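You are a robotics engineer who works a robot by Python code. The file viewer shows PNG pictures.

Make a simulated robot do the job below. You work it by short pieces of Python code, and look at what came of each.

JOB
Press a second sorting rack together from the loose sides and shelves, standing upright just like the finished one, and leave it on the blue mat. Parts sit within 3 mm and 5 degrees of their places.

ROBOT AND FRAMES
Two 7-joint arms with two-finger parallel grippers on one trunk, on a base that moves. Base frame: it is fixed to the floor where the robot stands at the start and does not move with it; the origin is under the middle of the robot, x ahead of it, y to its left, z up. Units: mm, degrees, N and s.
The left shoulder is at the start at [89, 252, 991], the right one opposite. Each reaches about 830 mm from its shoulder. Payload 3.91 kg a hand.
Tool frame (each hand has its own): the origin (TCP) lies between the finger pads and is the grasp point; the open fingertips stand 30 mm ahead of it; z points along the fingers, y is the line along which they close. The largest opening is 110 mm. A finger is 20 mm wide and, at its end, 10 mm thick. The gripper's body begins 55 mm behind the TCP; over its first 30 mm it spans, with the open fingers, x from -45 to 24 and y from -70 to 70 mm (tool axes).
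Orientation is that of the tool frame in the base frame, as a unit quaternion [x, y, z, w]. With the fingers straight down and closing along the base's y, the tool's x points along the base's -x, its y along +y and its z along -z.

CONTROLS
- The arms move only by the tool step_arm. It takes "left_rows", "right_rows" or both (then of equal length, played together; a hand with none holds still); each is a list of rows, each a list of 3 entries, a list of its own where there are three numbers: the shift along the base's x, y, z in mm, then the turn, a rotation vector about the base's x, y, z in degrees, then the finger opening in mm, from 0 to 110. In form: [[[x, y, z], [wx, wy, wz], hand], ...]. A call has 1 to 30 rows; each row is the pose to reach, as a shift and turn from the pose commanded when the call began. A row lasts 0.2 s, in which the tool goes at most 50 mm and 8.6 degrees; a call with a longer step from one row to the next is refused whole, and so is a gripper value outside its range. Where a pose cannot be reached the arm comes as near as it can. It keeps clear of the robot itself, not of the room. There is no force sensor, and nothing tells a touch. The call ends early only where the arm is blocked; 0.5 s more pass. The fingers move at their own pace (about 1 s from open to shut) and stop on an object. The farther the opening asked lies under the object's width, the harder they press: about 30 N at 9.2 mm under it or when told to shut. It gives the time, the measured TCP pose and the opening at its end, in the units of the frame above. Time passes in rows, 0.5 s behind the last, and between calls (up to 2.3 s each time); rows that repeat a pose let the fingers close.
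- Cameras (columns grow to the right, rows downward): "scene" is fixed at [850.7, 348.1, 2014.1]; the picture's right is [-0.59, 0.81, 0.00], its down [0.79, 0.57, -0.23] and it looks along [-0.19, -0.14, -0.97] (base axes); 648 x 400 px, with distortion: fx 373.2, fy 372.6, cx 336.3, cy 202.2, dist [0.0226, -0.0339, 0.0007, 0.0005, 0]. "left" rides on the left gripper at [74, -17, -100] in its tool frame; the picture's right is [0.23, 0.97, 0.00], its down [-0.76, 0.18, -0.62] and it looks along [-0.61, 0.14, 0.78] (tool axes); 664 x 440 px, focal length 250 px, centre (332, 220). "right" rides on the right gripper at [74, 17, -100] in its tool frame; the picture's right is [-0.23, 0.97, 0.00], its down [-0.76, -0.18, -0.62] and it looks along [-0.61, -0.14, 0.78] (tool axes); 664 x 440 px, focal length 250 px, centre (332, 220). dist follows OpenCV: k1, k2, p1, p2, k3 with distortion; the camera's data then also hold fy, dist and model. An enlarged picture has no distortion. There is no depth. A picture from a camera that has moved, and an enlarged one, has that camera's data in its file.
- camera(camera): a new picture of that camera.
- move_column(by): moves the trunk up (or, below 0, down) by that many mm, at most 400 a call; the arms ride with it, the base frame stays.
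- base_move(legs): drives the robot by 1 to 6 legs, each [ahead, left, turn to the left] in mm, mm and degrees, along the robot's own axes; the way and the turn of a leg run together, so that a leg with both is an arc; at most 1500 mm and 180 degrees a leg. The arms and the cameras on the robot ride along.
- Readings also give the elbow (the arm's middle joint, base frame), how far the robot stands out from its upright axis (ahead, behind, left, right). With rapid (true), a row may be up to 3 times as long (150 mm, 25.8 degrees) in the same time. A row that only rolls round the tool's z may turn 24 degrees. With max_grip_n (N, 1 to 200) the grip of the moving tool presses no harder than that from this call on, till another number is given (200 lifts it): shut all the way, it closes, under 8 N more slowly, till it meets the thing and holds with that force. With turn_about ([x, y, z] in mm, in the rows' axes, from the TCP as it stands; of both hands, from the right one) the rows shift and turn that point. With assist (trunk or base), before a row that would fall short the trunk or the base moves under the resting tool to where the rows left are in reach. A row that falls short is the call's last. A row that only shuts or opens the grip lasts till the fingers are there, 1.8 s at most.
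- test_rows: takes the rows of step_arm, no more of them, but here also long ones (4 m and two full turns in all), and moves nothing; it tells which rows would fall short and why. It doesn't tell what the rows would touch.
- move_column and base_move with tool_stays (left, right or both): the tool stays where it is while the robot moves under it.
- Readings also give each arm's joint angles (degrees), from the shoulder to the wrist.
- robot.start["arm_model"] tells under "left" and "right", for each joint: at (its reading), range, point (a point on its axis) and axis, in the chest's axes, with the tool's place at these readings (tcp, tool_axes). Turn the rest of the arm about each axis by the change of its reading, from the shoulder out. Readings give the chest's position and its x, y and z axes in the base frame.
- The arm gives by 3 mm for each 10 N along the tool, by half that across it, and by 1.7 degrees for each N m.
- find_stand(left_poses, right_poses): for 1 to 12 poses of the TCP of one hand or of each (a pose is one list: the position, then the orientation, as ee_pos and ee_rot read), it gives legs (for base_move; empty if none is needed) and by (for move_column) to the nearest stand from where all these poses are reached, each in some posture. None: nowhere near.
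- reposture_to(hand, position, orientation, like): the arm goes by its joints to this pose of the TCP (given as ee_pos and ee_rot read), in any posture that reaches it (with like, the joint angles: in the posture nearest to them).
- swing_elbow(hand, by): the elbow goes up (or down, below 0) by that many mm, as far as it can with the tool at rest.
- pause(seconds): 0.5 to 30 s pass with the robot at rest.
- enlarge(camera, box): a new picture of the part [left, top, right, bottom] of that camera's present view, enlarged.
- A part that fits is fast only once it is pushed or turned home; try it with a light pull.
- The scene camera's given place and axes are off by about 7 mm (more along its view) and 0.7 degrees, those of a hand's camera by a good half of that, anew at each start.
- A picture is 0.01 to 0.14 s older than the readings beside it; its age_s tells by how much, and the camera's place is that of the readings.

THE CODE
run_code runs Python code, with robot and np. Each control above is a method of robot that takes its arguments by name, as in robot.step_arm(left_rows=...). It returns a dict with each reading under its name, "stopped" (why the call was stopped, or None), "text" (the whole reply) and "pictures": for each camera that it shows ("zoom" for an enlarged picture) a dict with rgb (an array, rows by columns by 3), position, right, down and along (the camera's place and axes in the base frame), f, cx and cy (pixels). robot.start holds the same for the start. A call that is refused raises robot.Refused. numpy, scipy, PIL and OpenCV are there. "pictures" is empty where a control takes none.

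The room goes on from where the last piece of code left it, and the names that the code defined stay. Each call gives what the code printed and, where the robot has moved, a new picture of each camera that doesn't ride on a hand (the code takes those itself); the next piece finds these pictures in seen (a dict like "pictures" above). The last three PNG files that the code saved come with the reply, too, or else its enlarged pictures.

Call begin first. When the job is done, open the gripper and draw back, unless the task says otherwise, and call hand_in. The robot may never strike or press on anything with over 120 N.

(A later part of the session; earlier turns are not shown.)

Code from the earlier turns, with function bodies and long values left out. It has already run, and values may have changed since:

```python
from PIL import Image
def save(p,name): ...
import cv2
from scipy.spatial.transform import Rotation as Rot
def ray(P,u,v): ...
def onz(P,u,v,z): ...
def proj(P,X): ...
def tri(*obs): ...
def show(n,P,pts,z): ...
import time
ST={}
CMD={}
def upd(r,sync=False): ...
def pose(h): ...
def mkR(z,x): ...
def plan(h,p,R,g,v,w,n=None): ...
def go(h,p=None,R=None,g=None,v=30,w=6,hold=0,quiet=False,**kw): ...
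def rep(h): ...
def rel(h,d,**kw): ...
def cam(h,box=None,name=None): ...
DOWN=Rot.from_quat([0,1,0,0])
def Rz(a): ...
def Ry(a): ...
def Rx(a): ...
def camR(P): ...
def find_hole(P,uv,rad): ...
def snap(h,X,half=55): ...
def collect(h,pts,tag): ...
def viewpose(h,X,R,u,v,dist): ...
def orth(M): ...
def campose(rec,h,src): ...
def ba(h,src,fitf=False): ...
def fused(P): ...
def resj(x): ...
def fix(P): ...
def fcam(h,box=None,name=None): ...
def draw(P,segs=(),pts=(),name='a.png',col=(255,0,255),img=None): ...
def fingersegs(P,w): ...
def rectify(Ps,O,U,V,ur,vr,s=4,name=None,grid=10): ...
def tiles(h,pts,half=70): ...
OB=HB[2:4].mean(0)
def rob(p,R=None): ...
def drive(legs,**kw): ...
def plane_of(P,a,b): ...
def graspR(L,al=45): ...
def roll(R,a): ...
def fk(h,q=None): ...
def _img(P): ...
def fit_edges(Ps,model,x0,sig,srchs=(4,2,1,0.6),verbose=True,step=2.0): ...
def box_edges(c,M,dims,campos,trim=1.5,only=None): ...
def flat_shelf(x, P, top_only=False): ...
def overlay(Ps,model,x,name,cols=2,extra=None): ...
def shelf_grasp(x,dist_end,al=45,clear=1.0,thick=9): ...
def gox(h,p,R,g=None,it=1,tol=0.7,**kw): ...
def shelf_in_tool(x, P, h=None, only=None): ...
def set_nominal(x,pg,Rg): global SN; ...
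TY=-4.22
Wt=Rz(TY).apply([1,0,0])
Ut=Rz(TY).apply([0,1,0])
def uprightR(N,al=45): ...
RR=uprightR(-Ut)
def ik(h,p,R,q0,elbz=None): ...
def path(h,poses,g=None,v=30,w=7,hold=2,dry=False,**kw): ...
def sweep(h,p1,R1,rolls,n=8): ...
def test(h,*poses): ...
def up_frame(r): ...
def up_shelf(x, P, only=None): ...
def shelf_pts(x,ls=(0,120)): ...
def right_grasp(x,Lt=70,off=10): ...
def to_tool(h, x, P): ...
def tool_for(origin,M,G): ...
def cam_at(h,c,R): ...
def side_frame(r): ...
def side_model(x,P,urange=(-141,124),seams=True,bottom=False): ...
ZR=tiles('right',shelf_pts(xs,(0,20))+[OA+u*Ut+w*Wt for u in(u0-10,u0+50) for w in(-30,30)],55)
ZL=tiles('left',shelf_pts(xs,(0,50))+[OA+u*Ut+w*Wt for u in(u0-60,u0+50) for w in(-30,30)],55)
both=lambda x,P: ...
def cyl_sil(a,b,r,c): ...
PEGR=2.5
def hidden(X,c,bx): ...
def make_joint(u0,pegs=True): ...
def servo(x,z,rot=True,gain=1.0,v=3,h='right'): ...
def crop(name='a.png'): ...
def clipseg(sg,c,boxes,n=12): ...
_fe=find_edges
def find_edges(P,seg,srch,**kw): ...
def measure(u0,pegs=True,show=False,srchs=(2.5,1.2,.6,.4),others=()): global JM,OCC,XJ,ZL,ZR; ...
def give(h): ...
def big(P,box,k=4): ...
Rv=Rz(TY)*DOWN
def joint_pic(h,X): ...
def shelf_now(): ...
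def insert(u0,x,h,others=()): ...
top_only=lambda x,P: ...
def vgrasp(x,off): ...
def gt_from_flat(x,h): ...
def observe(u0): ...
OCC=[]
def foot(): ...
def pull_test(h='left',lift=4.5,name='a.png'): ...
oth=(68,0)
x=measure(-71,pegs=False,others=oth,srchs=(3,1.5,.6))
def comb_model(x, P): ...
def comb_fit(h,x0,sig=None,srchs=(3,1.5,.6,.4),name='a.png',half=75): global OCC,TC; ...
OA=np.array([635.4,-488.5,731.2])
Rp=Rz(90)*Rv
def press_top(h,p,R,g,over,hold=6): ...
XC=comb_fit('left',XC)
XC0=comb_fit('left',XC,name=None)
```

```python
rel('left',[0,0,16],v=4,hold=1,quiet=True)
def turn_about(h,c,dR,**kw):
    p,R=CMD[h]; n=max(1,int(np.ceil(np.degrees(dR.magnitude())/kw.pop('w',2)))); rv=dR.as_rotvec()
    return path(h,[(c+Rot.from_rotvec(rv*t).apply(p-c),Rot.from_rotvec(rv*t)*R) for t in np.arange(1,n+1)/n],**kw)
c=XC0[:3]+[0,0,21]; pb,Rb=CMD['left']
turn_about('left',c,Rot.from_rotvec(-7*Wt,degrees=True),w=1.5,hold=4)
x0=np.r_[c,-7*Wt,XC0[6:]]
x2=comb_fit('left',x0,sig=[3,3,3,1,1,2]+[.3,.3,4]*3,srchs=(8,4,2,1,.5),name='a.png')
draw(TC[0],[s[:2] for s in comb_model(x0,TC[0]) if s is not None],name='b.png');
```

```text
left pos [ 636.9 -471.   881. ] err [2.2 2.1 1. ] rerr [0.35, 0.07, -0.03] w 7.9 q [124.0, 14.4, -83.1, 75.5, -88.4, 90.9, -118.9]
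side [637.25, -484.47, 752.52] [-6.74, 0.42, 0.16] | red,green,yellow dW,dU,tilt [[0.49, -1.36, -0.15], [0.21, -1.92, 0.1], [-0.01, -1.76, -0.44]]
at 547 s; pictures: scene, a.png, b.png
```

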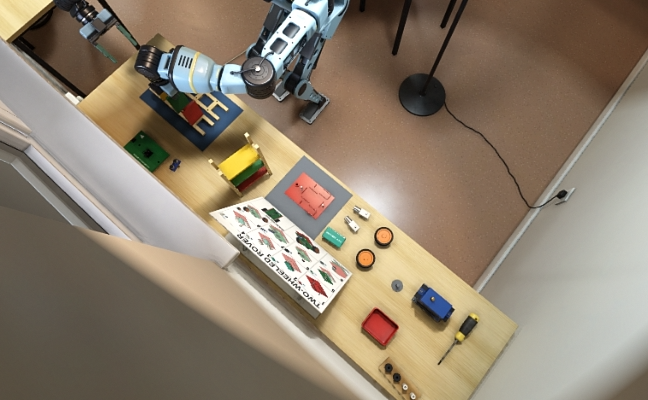

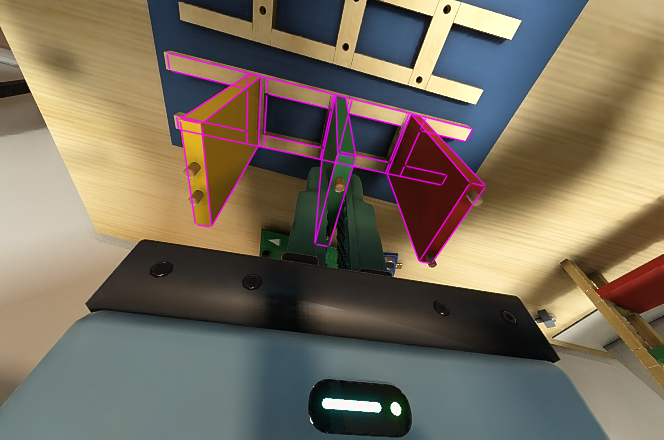

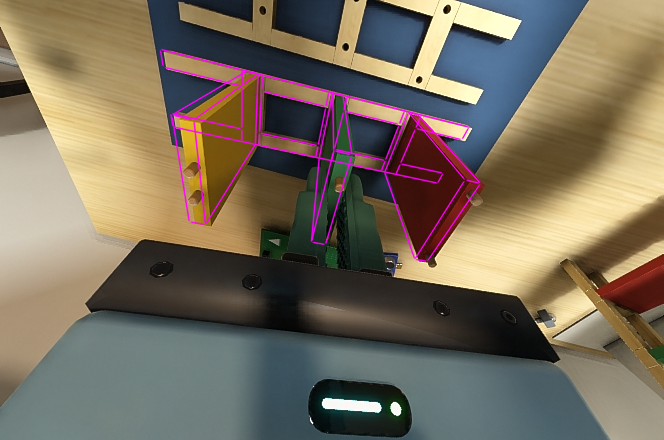

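```python
def tops(): return [fcam('left',b)['rgb'] for b in([140,95,250,168],[285,85,395,158],[415,150,525,223])]
t1=tops()
turn_about('left',c,Rot.from_rotvec(7*Wt,degrees=True),w=1.5,hold=3); t0=tops()
turn_about('left',c,Rot.from_rotvec(6.7*Wt,degrees=True),w=1.5,hold=5); t2=tops()
turn_about('left',c,Rot.from_rotvec(-6.7*Wt,degrees=True),w=1.5,hold=3); t3=tops()
im=np.vstack([np.hstack(t) for t in(t1,t0,t2,t3)]); im=cv2.resize(im,None,fx=.6,fy=.6,interpolation=cv2.INTER_AREA)
for xx in range(0,im.shape[1],50): im[:,xx]=(im[:,xx]*0.6+100).astype(np.uint8)
Image.fromarray(im).save('a.png')
```

```text
left pos [ 634.4 -488.1  880.4] err [ 0.9  0.6 -0.6] rerr [-0.1, 0.35, 0.21] w 7.9 q [126.0, 8.4, -85.7, 70.4, -89.5, 95.0, -118.1]
left pos [ 634.8 -502.7  880.5] err [2.4 1.  0.4] rerr [-0.28, -0.1, 0.2] w 7.9 q [127.4, 2.3, -88.4, 64.2, -90.7, 98.8, -118.4]
left pos [ 635.1 -487.4  879.8] err [ 1.6  1.3 -1.2] rerr [-0.0, -0.11, 0.21] w 7.9 q [126.0, 8.5, -85.7, 70.6, -89.8, 94.9, -117.9]
at 552 s; pictures: scene, a.png
```

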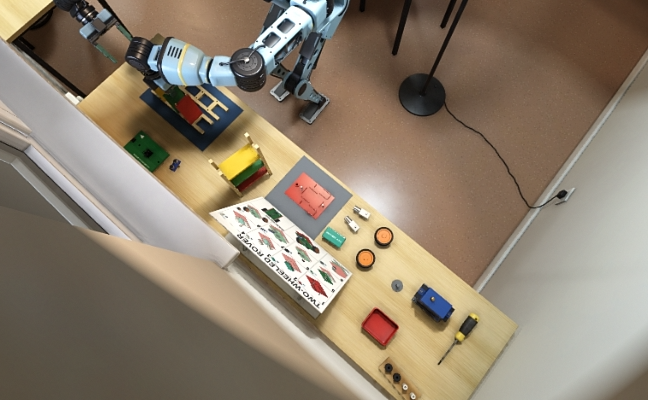

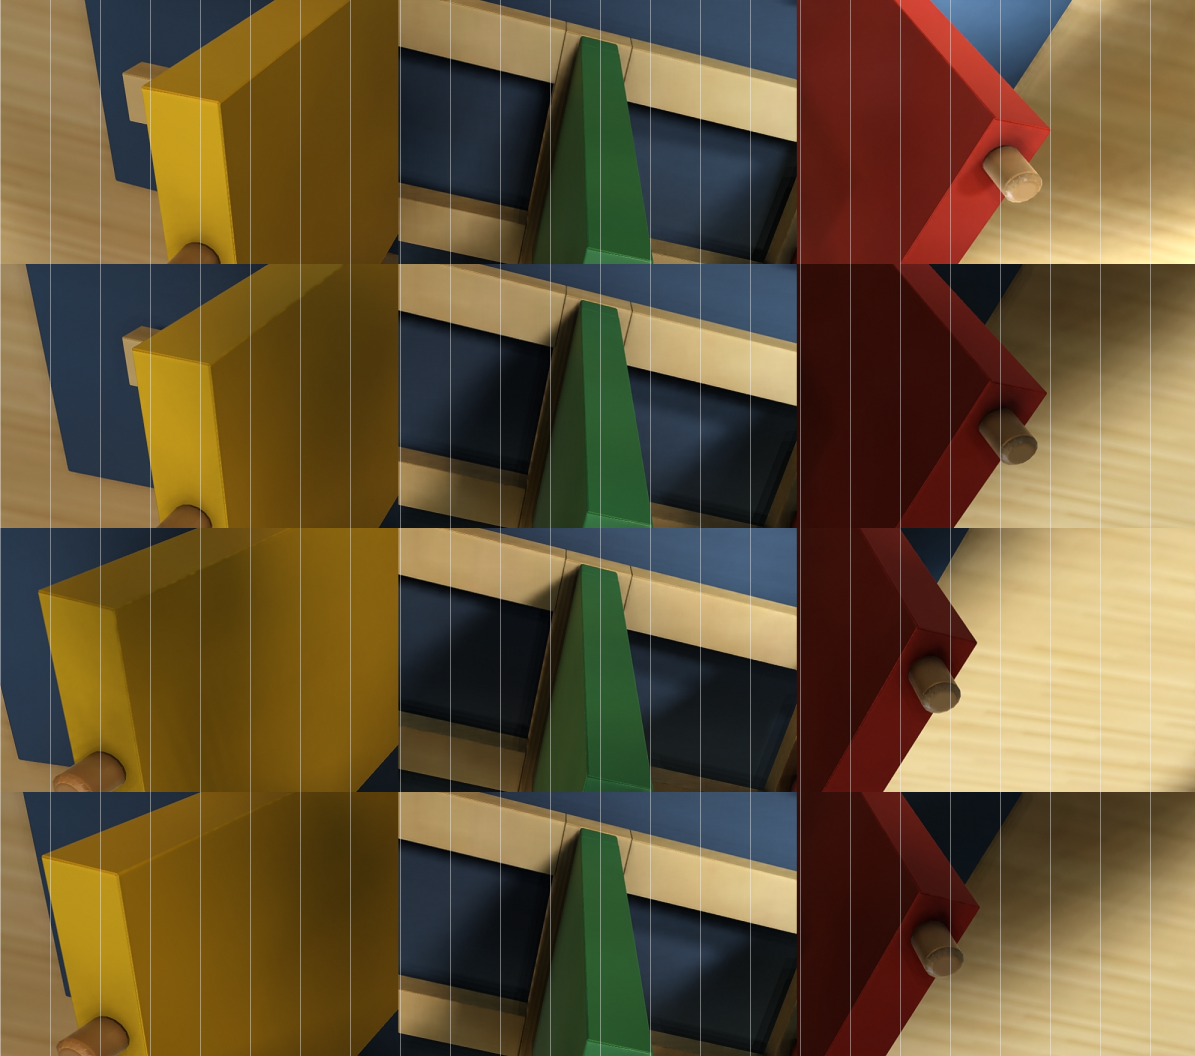

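```python
turn_about('left',c,Rot.from_rotvec(-2.5*Wt,degrees=True),w=0.7,hold=4)
turn_about('left',c,Rot.from_rotvec(2.5*Wt,degrees=True),w=0.7,hold=2)
rel('left',32*Wt,v=4,hold=1,quiet=True)
rel('left',[0,0,-18],v=3,hold=1,quiet=True); rel('left',[0,0,-3.5],v=1,hold=3)
go('left',g=30,hold=4,quiet=True)
rel('left',[0,0,40],v=10,quiet=True); go('left',OA+20*Wt+[0,0,190],Rv,g=110,v=12,hold=4)
XC=comb_fit('left',np.r_[XC0[:3]+32*Wt,XC0[3:]],srchs=(4,2,1,.5))
```

```text
left pos [ 634.9 -482.   880.6] err [ 0.9  1.1 -0.3] rerr [0.21, 0.14, 0.32] w 7.9 q [125.3, 10.5, -84.7, 72.3, -89.3, 93.7, -118.2]
left pos [ 634.9 -487.9  881. ] err [1.4 0.8 0. ] rerr [-0.11, 0.0, 0.21] w 7.9 q [126.0, 8.5, -85.6, 70.7, -89.8, 94.9, -117.9]
left pos [ 669.  -490.6  859.5] err [3.5 0.5 0. ] rerr [-0.11, 0.0, 0.21] w 7.9 q [124.4, 4.4, -86.7, 59.2, -91.4, 92.9, -125.4]
left pos [ 655.8 -490.1  920.5] err [ 0.5 -0.1 -0.7] rerr [-0.12, -0.11, 0.09] w 109.7 q [129.6, 5.1, -83.9, 61.4, -88.4, 98.2, -123.6]
side [668.17, -492.0, 729.91] [-0.38, -0.03, 0.21] | red,green,yellow dW,dU,tilt [[0.41, 0.29, 0.35], [0.26, -0.06, 0.36], [0.27, -0.02, 0.36]]
at 565 s; pictures: scene, a.png
```

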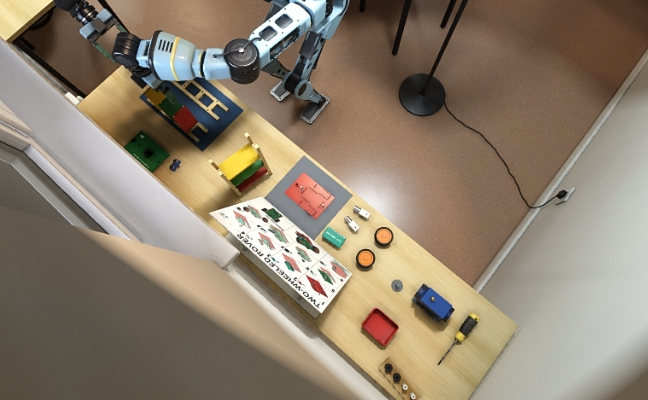

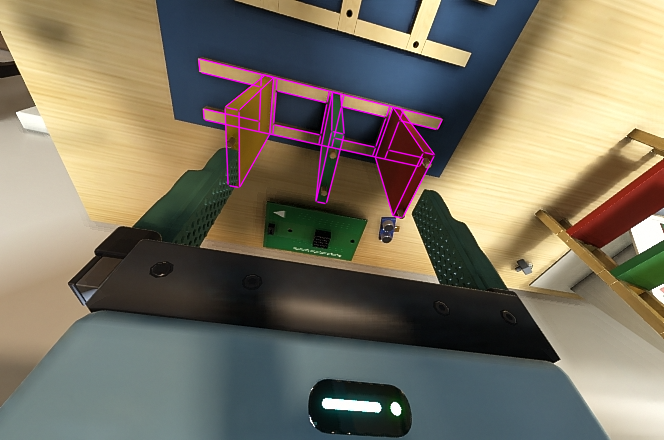

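```python
OA=XC[:3].copy(); OA[2]=731.0
go('left',[520,-290,1020],Rz(TY)*Ry(-15)*DOWN,v=25)
Rg=graspR(-Ut)
pgB=OB+22*Ut+[0,0,-10.0-0.7]-Rg.apply([-10,0,30]); print(OB,pgB)
print(ST["right joints allow a turn about the tool's z of"])
pr=sweep('right',[540,-620,900],Rg,-1,n=8); r=path('right',pr+[(pgB+[0,-20,60],Rg),(pgB,Rg)],dry=True)
if 'every row' in r['text']:
    path('right',pr,w=8,g=76)
    gox('right',pgB+[0,-10,40],Rg,v=20,it=0)
    Ta=tiles('right',[OB+u*Ut+w*Wt for u in(-10,123) for w in(-30,30)],80)
    def side_full(x,P):
        sg=side_model(x,P); M=side_frame(x[3:6])
        for s in(-1,1):
            if s*((P['position']-x[:3])@M[:,0])>30: sg.append((x[:3]+M@[30*s,-139,-x[6]],x[:3]+M@[30*s,122,-x[6]]))
            else: sg.append(None)
        for u,s in((-8,-1),(60,-1),(-79,-1),(8,1),(76,1),(-63,1)):
            sg.append((x[:3]+M@[-15,u,-x[6]],x[:3]+M@[15,u,-x[6]]) if s*((P['position']-x[:3])@M[:,1]-u)>10 else None)
        return sg
    xB=fit_edges(Ta[1:],side_full,np.r_[OB,0,0,0,11.5],[3,3,3,.2,.2,2,1],srchs=(2.5,1.2,.6))
    overlay(Ta[1:],side_full,xB,'b.png'); save(Ta[0],'a.png')
```

```text
left pos [ 521.2 -289.9 1019.5] err [ 1.2  0.1 -0.5] rerr [0.0, 0.05, -0.17] w 109.7 q [139.3, 48.1, -74.7, 119.7, -82.0, 103.3, -107.7]
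[ 556.8 -486.8  732. ] [ 557.4 -479.   749.5]
[60.0, -300.0]
roll -179.8
every row is in reach
right pos [ 539.3 -618.6  900.5] err [-0.7  1.4  0.5] rerr [0.1, -0.17, 0.38] w 75.9 q [97.4, 47.1, -54.6, 110.0, -77.3, 72.1, -34.6]
right at [ 556.3 -487.1  789.6] miss [-1.1  1.9  0.1] cmd err [-1.6  2.9  0.4] rerr [0.1, -0.11, 0.23] w 75.9
fit [556.47, -485.19, 731.67, 0.05, -0.3, -0.05, 9.42] sd [0.02, 0.03, 0.11, 0.08, 0.16, 0.02, 0.1] n 415 inl 0.98 med 0.044
at 576 s; pictures: scene, b.png, a.png
```

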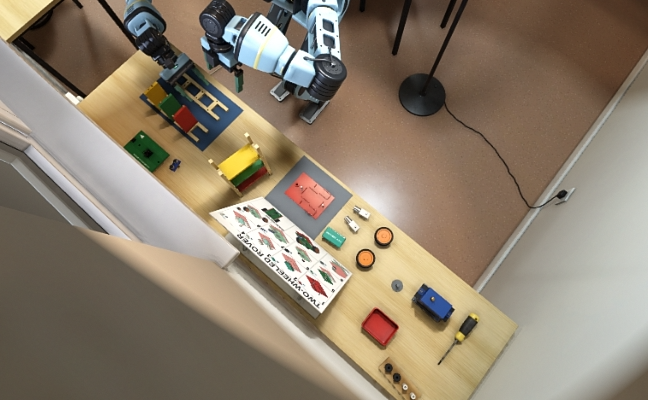

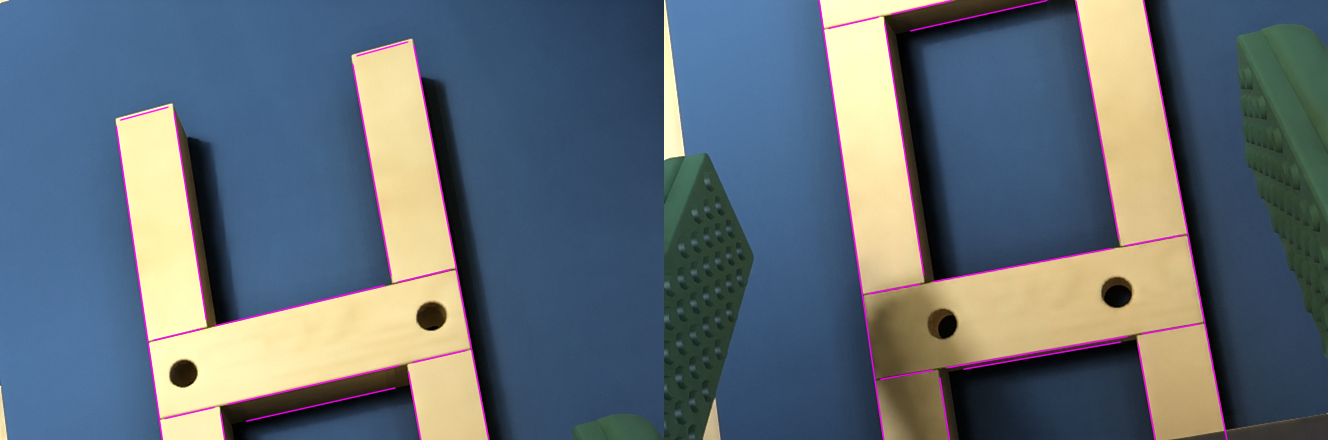

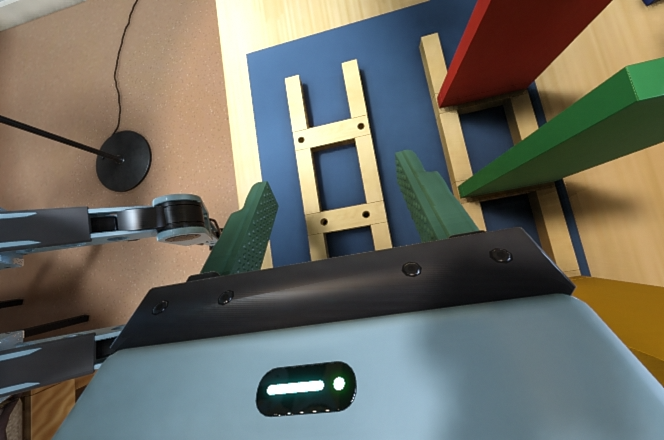

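```python
pgB=xB[:3]+22*Ut+[0,0,-7.7]-Rg.apply([-10,0,30]); print(pgB)
gox('right',pgB+[0,0,8],Rg,v=10,it=0); gox('right',pgB,Rg,v=3,it=0)
go('right',g=40,hold=7)
p,R=pose('right'); GB=(R.inv().apply(xB[:3]-p),R.inv().as_matrix()@side_frame([0,0,xB[5]]))   # origin on the face that lay up
rel('right',[0,0,25],v=5,hold=3)
p,R=pose('right'); x0=np.r_[p+R.apply(GB[0]),0,0,0]
Ta=tiles('right',[x0[:3]+u*Ut+w*Wt for u in(-10,123) for w in(-30,30)],80)
xb=fit_edges(Ta[1:],side_model,x0,[3,3,3,3,2,2],srchs=(3,1.5,.6)); print(x0)
draw(Ta[0],[s[:2] for s in side_model(xb,Ta[0]) if s is not None],name='a.png')
GB=(Ta[0]['tR'].inv().apply(xb[:3]-Ta[0]['tp']),Ta[0]['tR'].inv().as_matrix()@side_frame(xb[3:6]))
```

```text
[ 557.  -477.4  752.3]
right at [ 556.7 -478.6  759.6] miss [-0.3 -1.2 -0.7] cmd err [-1.5  0.8 -0.4] rerr [0.11, 0.04, 0.29] w 75.9
right at [ 556.3 -477.6  753.3] miss [-0.7 -0.2  1. ] cmd err [-1.8  0.3  0.8] rerr [0.1, -0.11, 0.23] w 75.9
right pos [ 556.3 -477.6  753.3] err [-1.8  0.3  0.8] rerr [0.1, -0.11, 0.23] w 58.7 q [89.2, 26.4, -68.4, 97.2, -97.7, 57.8, -32.4]
right pos [ 555.5 -478.5  778. ] err [-2.6 -0.6  0.5] rerr [0.11, 0.04, 0.29] w 58.7 q [91.2, 26.9, -67.3, 99.1, -96.8, 59.7, -30.2]
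fit [554.92, -487.74, 756.73, 0.2, -0.36, 0.38] sd [0.02, 0.03, 0.12, 0.09, 0.14, 0.02] n 419 inl 0.92 med 0.047
[ 555.6 -486.1  756.4    0.     0.     0. ]
at 583 s; pictures: scene, a.png
```

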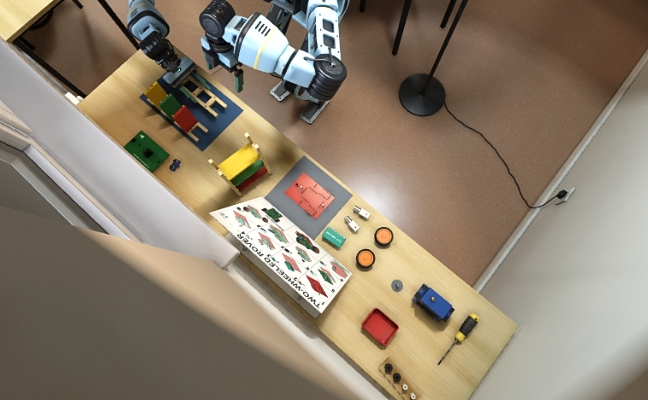

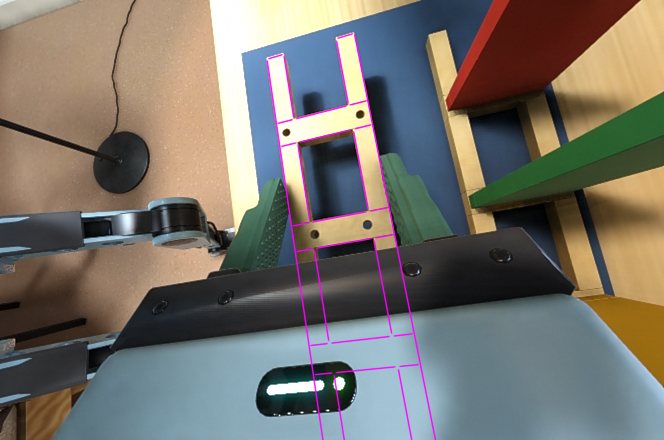

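```python
rel('right',[-25,-20,60],v=15,quiet=True); go('right',[530,-540,980],v=20)
RH=Rot.from_rotvec(12*Wt,degrees=True)*RR; pH=np.array([535,-500,960.])
def B_from(h,G,pR=None):
    p,R=pose(h) if pR is None else pR
    return p+R.apply(G[0]),R.as_matrix()@G[1]
def left_on_B(o,M): return o+M@[0,-35,-22],mkR(M[:,2],-M[:,1])
oH,MH=B_from('right',GB,(pH,RH)); pL,RLh=left_on_B(oH,MH); print(oH,pL,MH.round(2))
pr=sweep('right',[530,-560,980],RH,1,n=10); path('right',pr+[(pH,RH)],dry=True)
pre=pL-RLh.apply([0,0,90])
pl=sweep('left',pre+[0,30,0],RLh,-1,n=8); path('left',pl+[(pre,RLh)],dry=True)
q,e,pts=ik('left',pre+[0,30,0],RLh,np.array([110,50,-60,120,-60,60,-30]),980); print(q,e,pts[3:])
```

```text
right pos [ 529.2 -541.   979.9] err [-0.8 -1.  -0.1] rerr [0.1, -0.11, 0.23] w 58.7 q [108.1, 35.2, -54.7, 110.3, -79.6, 75.6, -18.0]
[ 536.8 -481.5  973.3] [ 537.7 -467.3 1012.1] [[-1.   0.  -0.1]
 [ 0.1  0.2 -1. ]
 [-0.  -1.  -0.2]]
roll 180.0
every row is in reach
roll -102.4
every row is in reach
[103.1  60.2 -56.7 111.1 -36.4  51.3 -56.1] 0.00024071145122658545 [[ 348.2   46.1  980. ]
 [ 430.8   -8.7 1007.2]
 [ 555.8 -163.9 1069.9]
 [ 552.2 -217.6 1058.6]
 [ 543.5 -349.4 1030.7]]
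at 586 s; pictures: scene
```

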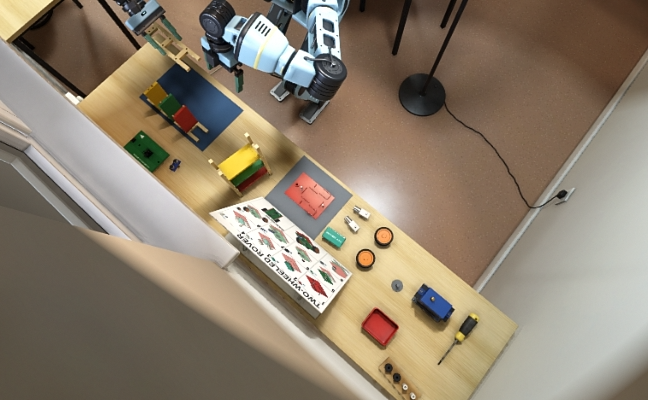

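```python
path('right',pr,w=6)
path('left',pl,w=6,g=80)
go('right',pH,RH,v=15,hold=2)
go('left',pre,RLh,v=15,hold=3)
TB=10.0
def B_model(x,P,urange=(-141,124)):
    """x: inner-face origin (3), rotvec (3) applied to MB0. Draws whichever broad face the camera sees."""
    M=Rot.from_rotvec(x[3:6],degrees=True).as_matrix()@MB0; o=x[:3]
    if (P['position']-o)@M[:,2]<-TB/2: o=o-TB*M[:,2]
    return side_model(np.r_[o,Rot.from_matrix(M@side_frame([0,0,0]).T).as_rotvec(degrees=True)],P,urange)
o,MB0=B_from('right',GB)
Ta=tiles('left',[o+MB0@[w,u,0] for u in(-85,80) for w in(-30,30)],70)
xb=fit_edges(Ta[1:],B_model,np.r_[o,0,0,0],[3,3,3,3,2,2],srchs=(4,2,1,.6)); print(o)
draw(Ta[0],[s[:2] for s in B_model(xb,Ta[0]) if s is not None],name='a.png'); overlay(Ta[1:],B_model,xb,'b.png')
```

```text
right pos [ 528.4 -560.   979.5] err [-1.6  0.  -0.5] rerr [-0.07, -0.25, -0.07] w 58.7 q [111.6, 46.2, -64.9, 112.7, -66.5, 56.6, 150.5]
left pos [ 545.4 -348.6 1030.6] err [ 1.9  0.8 -0.1] rerr [-0.19, -0.09, 0.12] w 79.7 q [107.3, 61.5, -62.4, 110.8, -32.8, 49.7, -59.3]
right pos [ 533.8 -496.9  959.9] err [-1.2  3.1 -0.1] rerr [-0.07, -0.25, -0.07] w 58.7 q [112.5, 37.7, -70.1, 110.8, -74.2, 51.3, 156.5]
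left pos [ 546.1 -376.9 1031. ] err [2.6 2.5 0.3] rerr [-0.19, -0.12, 0.34] w 79.7 q [108.7, 57.7, -64.0, 111.6, -36.3, 46.1, -55.9]
fit [535.94, -480.95, 972.69, -0.0, 0.3, -0.09] sd [0.02, 0.06, 0.05, 0.04, 0.03, 0.11] n 656 inl 0.77 med 0.063
[ 535.6 -478.5  973.3]
at 603 s; pictures: scene, a.png, b.png
```

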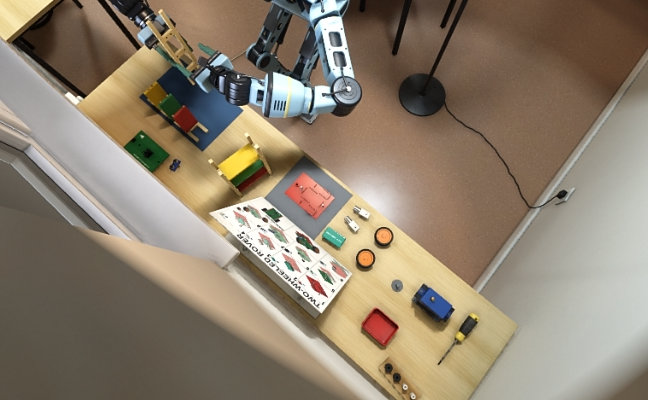

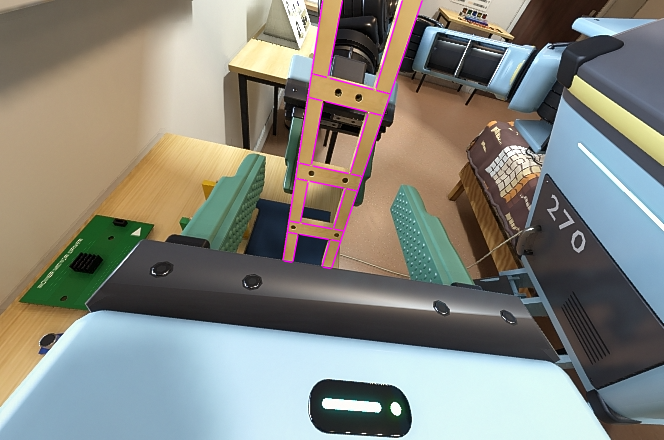

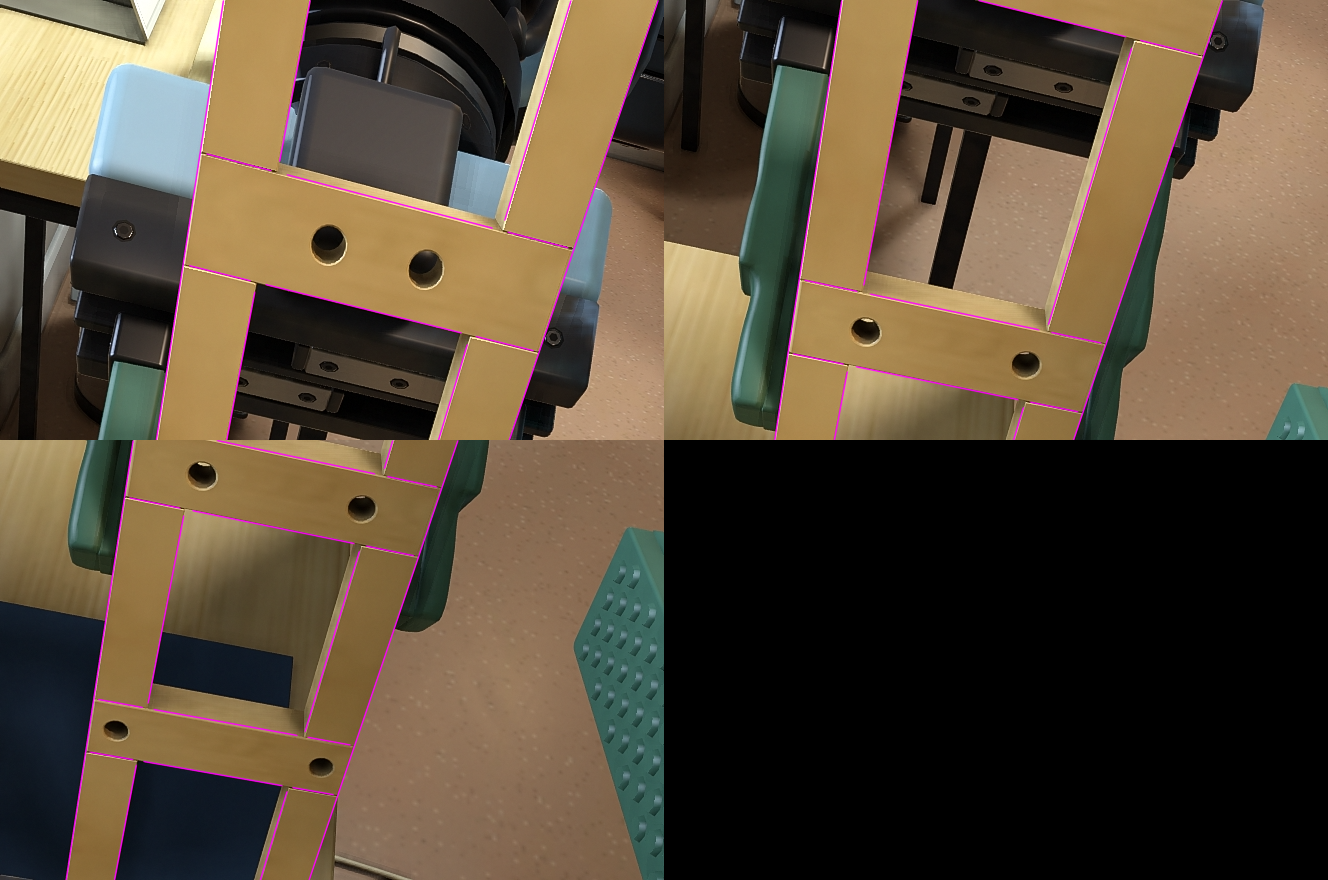

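```python
Mb=Rot.from_rotvec(xb[3:6],degrees=True).as_matrix()@MB0
pL,RLh=left_on_B(xb[:3],Mb)
gox('left',pL-RLh.apply([0,0,28]),RLh,g=74,v=12,it=0)
MB0=Mb
Ta=tiles('left',[xb[:3]+MB0@[w,u,0] for u in(-100,10) for w in(-30,30)],80)
xb=fit_edges(Ta[1:],B_model,np.r_[xb[:3],0,0,0],[3,3,3,1,1,1],srchs=(2,1,.6))
MB0=Rot.from_rotvec(xb[3:6],degrees=True).as_matrix()@MB0
pL,RLh=left_on_B(xb[:3],MB0)
gox('left',pL,RLh,v=6)
P=fcam('left',name='a.png'); Q=fcam('right',name='b.png'); rep('right')
```

```text
left at [ 537.8 -438.7 1016.7] miss [-0.9  0.6 -0.5] cmd err [ 0.9  2.3 -0.3] rerr [-0.11, -0.24, 0.14] w 73.6
fit [535.15, -480.63, 972.03, -0.06, -0.08, 0.14] sd [0.03, 0.06, 0.07, 0.09, 0.04, 0.14] n 312 inl 0.84 med 0.055
left at [ 535.2 -466.1 1012.8] miss [-0.8  0.2  2. ] cmd err [1.8 1.6 1.8] rerr [-0.05, -0.14, -0.22] w 73.6
right pos [ 533.8 -497.   959.9] err [-1.2  3.  -0.1] rerr [-0.07, -0.25, -0.07] w 58.7 q [112.6, 37.7, -70.1, 110.8, -74.1, 51.3, 156.5]
at 607 s; pictures: scene, a.png, b.png
```

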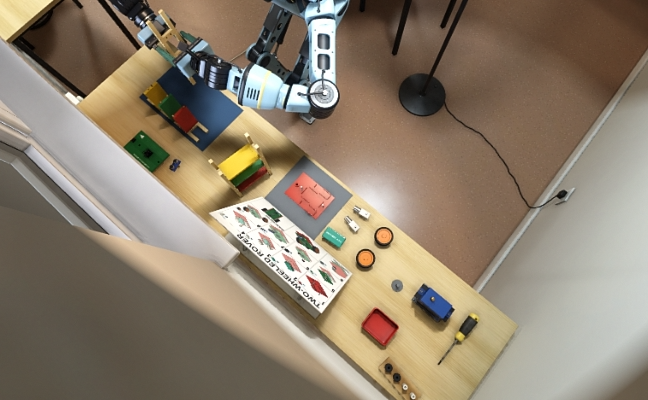

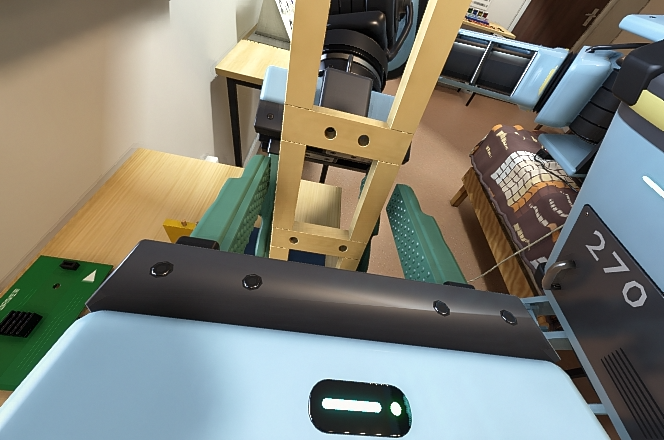

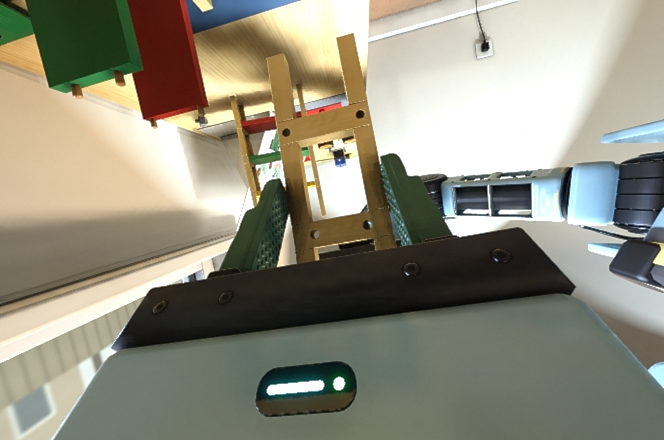

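```python
go('left',g=40,hold=8)
if 56<ST['left_gripper_width']<61:
    go('right',g=90,hold=5,quiet=True)
    rel('right',RH.apply([0,0,-50])-40*Ut,v=12,quiet=True); go('right',[520,-700,1000],v=25,g=110)
    Ta=tiles('left',[xb[:3]+MB0@[w,u,0] for u in(-125,15) for w in(-30,30)],80)
    xb=fit_edges(Ta[1:],B_model,np.r_[xb[:3],0,0,0],[3,3,3,1,1,1],srchs=(2,1,.6))
    MB0=Rot.from_rotvec(xb[3:6],degrees=True).as_matrix()@MB0
    GB=(Ta[0]['tR'].inv().apply(xb[:3]-Ta[0]['tp']),Ta[0]['tR'].inv().as_matrix()@MB0); print(GB[0],GB[1].round(3))
    save(Ta[0],'a.png')
    MBt=side_frame([0,0,XC[5]])@np.diag([-1,1,-1.])
    phB,RhB=tool_for(OA+[0,0,120+30],MBt,GB); print(phB)
    Rw=Rz(42)*Ry(-50)*DOWN; pw=cam_at('right',[453,-713,875],Rw); print(pw)
    pr=sweep('right',[500,-680,960],Rw,-1,n=12); path('right',pr+[(pw,Rw)],dry=True)
    test('left',([570,-480,1020],RhB),(phB+[0,0,40],RhB),(phB,RhB),(phB-[0,0,50],RhB))
```

```text
left pos [ 535.7 -466.1 1012.8] err [2.3 1.6 1.8] rerr [-0.17, -0.27, -0.0] w 58.8 q [112.4, 46.8, -72.2, 112.9, -45.7, 34.3, -48.6]
right pos [ 518.2 -699.8  999.5] err [-1.8  0.2 -0.5] rerr [-0.04, -0.51, 0.07] w 109.7 q [106.8, 63.6, -55.9, 109.0, -50.6, 69.3, 132.5]
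fit [534.96, -480.83, 973.38, 0.21, -0.17, 0.92] sd [0.03, 0.07, 0.05, 0.06, 0.04, 0.17] n 480 inl 0.88 med 0.094
[-35.1  -0.3  23. ] [[ 0. -1. -0.]
 [ 1.  0. -0.]
 [ 0. -0.  1.]]
[ 665.7 -526.9  904.1]
[ 559.5 -639.1  864.3]
roll -333.1
every row is in reach
every row is in reach
at 615 s; pictures: scene, a.png
```

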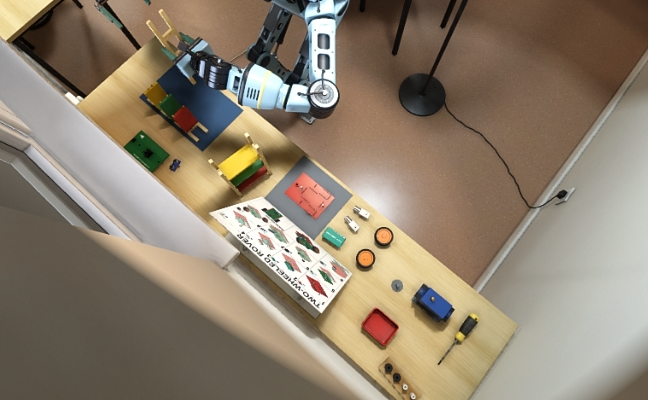

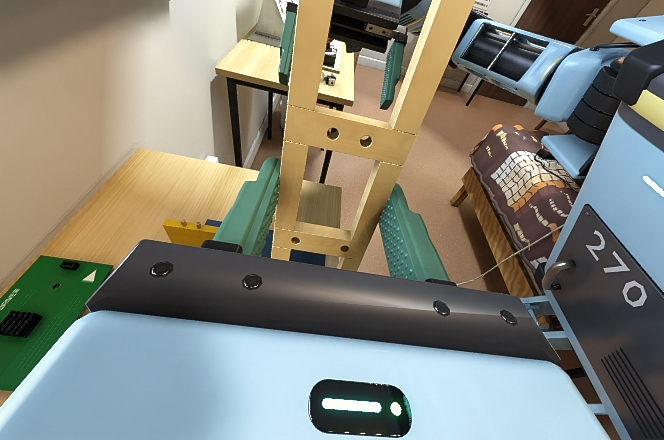

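```python
pr=sweep('right',[500,-740,960],Rw,-1,n=12); path('right',pr,w=8)
path('left',[([570,-480,1020],RhB),(phB+[0,0,40],RhB)],v=15,w=5)
gox('left',phB,RhB,v=10,it=0)
go('right',pw,Rw,v=15,hold=3)
SH=[(68,24),(0,16),(-71,8)]
def make_top():
    def model(x,P):
        # x[0:6] B inner face rel. to nominal seat (W,U,Z, rot), x[6] B thickness, x[7:13] right cam, x[13:19] left cam, x[19:28] shelves dW,dU,tilt
        c=x[7:13] if P['hand']=='right' else x[13:19]
        Rc=Rot.from_rotvec(c[3:6],degrees=True).as_matrix(); S=Rc@side_frame([0,0,XC[5]]); T=OA+[0,0,120]+c[:3]; Oa=T-120*S[:,2]
        rv=lambda M:Rot.from_matrix(M@side_frame([0,0,0]).T).as_rotvec(degrees=True)
        M=S@Rot.from_rotvec(x[3:6],degrees=True).as_matrix(); o=T+S@x[:3]
        sg=[s if s is None else s+('B',) for s in side_model(np.r_[o+x[6]*M[:,2],rv(M)],P)] if (P['position']-o)@M[:,2]>x[6]+8 else [None]*len(side_model(np.zeros(6),P))
        if P['hand']=='right':
            f=lambda w,u,z:o+M@[w,u,z]
            sg+=[(f(-30,-139,0),f(-30,122,0),False,'B'),(f(-30,-139,x[6]),f(-30,122,x[6]),False,'B')]
            sg+=[(f(-30,u,1),f(-30,u,x[6]-1),True,'B') for u in(-79,-63,-8,8,60,76)]
            sg+=[(f(w,-140,1),f(w,-140,x[6]-1),False,'B') for w in(-30,-18,18,30)]+[(f(-30,123,1),f(-30,123,x[6]-1),False,'B')]
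            sg+=[(f(a,-140,z),f(b,-140,z),False,'B') for a,b in((-29,-19),(19,29)) for z in(0,x[6])]
        else: sg+=[s if s is None else s+('A',) for s in side_model(np.r_[Oa,rv(S)],P)]
        for k,(u,pw_) in enumerate(SH):
            d=x[19+3*k:22+3*k]; Ms=S@Rx(d[2]).as_matrix(); os_=Oa+S@[d[0],u+d[1],0]
            sg+=[s if s is None else s+(False,k) for s in box_edges(os_+60*Ms[:,2],Ms,[60,8.88,120],P['position'],trim=1)]
            if P['hand']=='right':
                for w in(-pw_,pw_): sg+=[s+(False,k) for s in cyl_sil(os_+Ms@[w,0,120.7],os_+Ms@[w,0,126.5],PEGR,P['position'])]
        return sg
    return model
TM=make_top()
OCC2=[]
def find_edges(P,seg,srch,**kw):
    e=_fe(P,seg,srch,**kw); a,b=np.array(seg[0]),np.array(seg[1])
    if len(seg)>3 and OCC2:
        bs=[bx for tag,bx in OCC2 if tag!=seg[3]]
        e=[o for o in e if not any(hidden(a+(b-a)*o[0],P['position'],bx) for bx in bs)]
    elif OCC and len(seg)>2:
        e=[o for o in e if not any(hidden(a+(b-a)*o[0],P['position'],bx) for bx in OCC)]
    return e
def occluders(x,m=1.2):
    S=side_frame([0,0,XC[5]]); T=OA+[0,0,120]+(x[7:10]+x[13:16])/2; o=T+S@x[:3]; L=[]; A=np.array
    for s in(-1,1): L.append(('B',(o,S,A([24*s-6-m,-141,-m]),A([24*s+6+m,124,10+m]))))
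    for k,(u,_) in enumerate(SH):
        L.append(('B',(o,S,A([-30,u-8-m,-m]),A([30,u+8+m,10+m])))); L.append((k,(T,S,A([-30-m,u-4.5-m,-120]),A([30+m,u+4.5+m,m]))))
    for h in('left','right'):
        p,R=pose(h); w=ST[h+'_gripper_width']/2; Rm=R.as_matrix()
        for s in(-1,1): L.append(('f',(p,Rm,A([-12,min(s*(w-1),s*(w+19)),-55]),A([12,max(s*(w-1),s*(w+19)),32]))))
        L.append(('f',(p,Rm,A([-45,-56,-100]),A([25,56,-54]))))
    return L
XT=None
def measure_top(show=False,srchs=(2.5,1.2,.6,.4)):
    global XT,OCC2,ZR,ZL
    S=side_frame([0,0,XC[5]]); T=OA+[0,0,120]; o,M=B_from('left',GB)
    raw=np.r_[S.T@(o-T),Rot.from_matrix(S.T@M@np.diag([-1,1,-1.])).as_rotvec(degrees=True)]
    ZR=tiles('right',[T+S@[w,u,z] for w in(-30,30) for u in(-140,123) for z in(-45,raw[2]+10)],55)
    ZL=tiles('left',[T+S@[w,u,z] for w in(-30,30) for u,z in((-112,raw[2]+10),(5,raw[2]+10),(-115,-120))],75)
    x0=np.r_[raw,10,np.zeros(12),0.15,0.3,0, 0,0,0, 0,0,0]
    if XT is not None: x0[:6]+=XT['off']; x0[7:10]=XT['x'][7:10]; x0[13:16]=XT['x'][13:16]; x0[6]=XT['x'][6]; x0[19:]=XT['x'][19:]
    OCC2=occluders(x0)
    x=fit_edges(ZR[1:]+ZL[1:],TM,x0,[3,3,3,1,1,1,.3]+[2,2,2,.1,.1,.3]*2+[.2,.2,.1, .02,.02,.02, .2,.2,.1],srchs=srchs,verbose=False,step=2.5); OCC2=[]
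    XT={'x':x,'off':x[:6]-raw}
    print('B rel seat W,U,Z',x[:3].round(2).tolist(),'rot',x[3:6].round(2).tolist(),'th',x[6].round(2),'| camR',x[7:13].round(1).tolist(),'camL',x[13:19].round(1).tolist(),'| shelves',x[19:].round(2).tolist(),'| off',XT['off'].round(1).tolist())
    if show: overlay(ZR[1:],TM,x,'a.png'); overlay(ZL[1:],TM,x,'b.png')
    return x
t=time.time(); x=measure_top(True,srchs=(4,2,1,.5)); print(time.time()-t); save(ZR[0],'c.png')
```

```text
roll -333.1
right pos [ 498.9 -738.5  959.4] err [-1.1  1.5 -0.6] rerr [-0.01, -0.11, 0.27] w 109.7 q [81.3, 75.3, -32.2, 134.4, -93.5, 58.8, -170.6]
left pos [ 667.9 -526.1  944.7] err [2.2 0.8 0.6] rerr [0.08, -0.14, 0.04] w 58.8 q [140.6, -5.4, -103.9, 44.8, -66.9, 91.7, -41.8]
left at [ 666.6 -526.3  904.3] miss [0.9 0.6 0.2] cmd err [2.4 1.2 0.7] rerr [0.08, -0.14, 0.04] w 58.8
right pos [ 557.2 -639.4  864.2] err [-2.3 -0.3 -0.1] rerr [0.19, 0.08, 0.28] w 109.7 q [80.9, 50.6, -47.8, 127.4, -122.9, 62.3, -161.2]
B rel seat W,U,Z [0.07, 1.13, 27.48] rot [0.06, 0.83, -0.01] th 12.59 | camR [0.6, -0.5, 1.2, 0.1, 0.1, 0.2] camL [1.2, -0.2, 0.2, 0.2, -0.1, 0.0] | shelves [1.02, -5.37, -3.78, 0.01, 0.96, -0.32, -0.09, 1.2, -0.25] | off [-1.0, 0.4, -3.0, -0.0, 1.0, -0.0]
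82.42787504196167
at 635 s; pictures: scene, a.png, b.png, c.png
```

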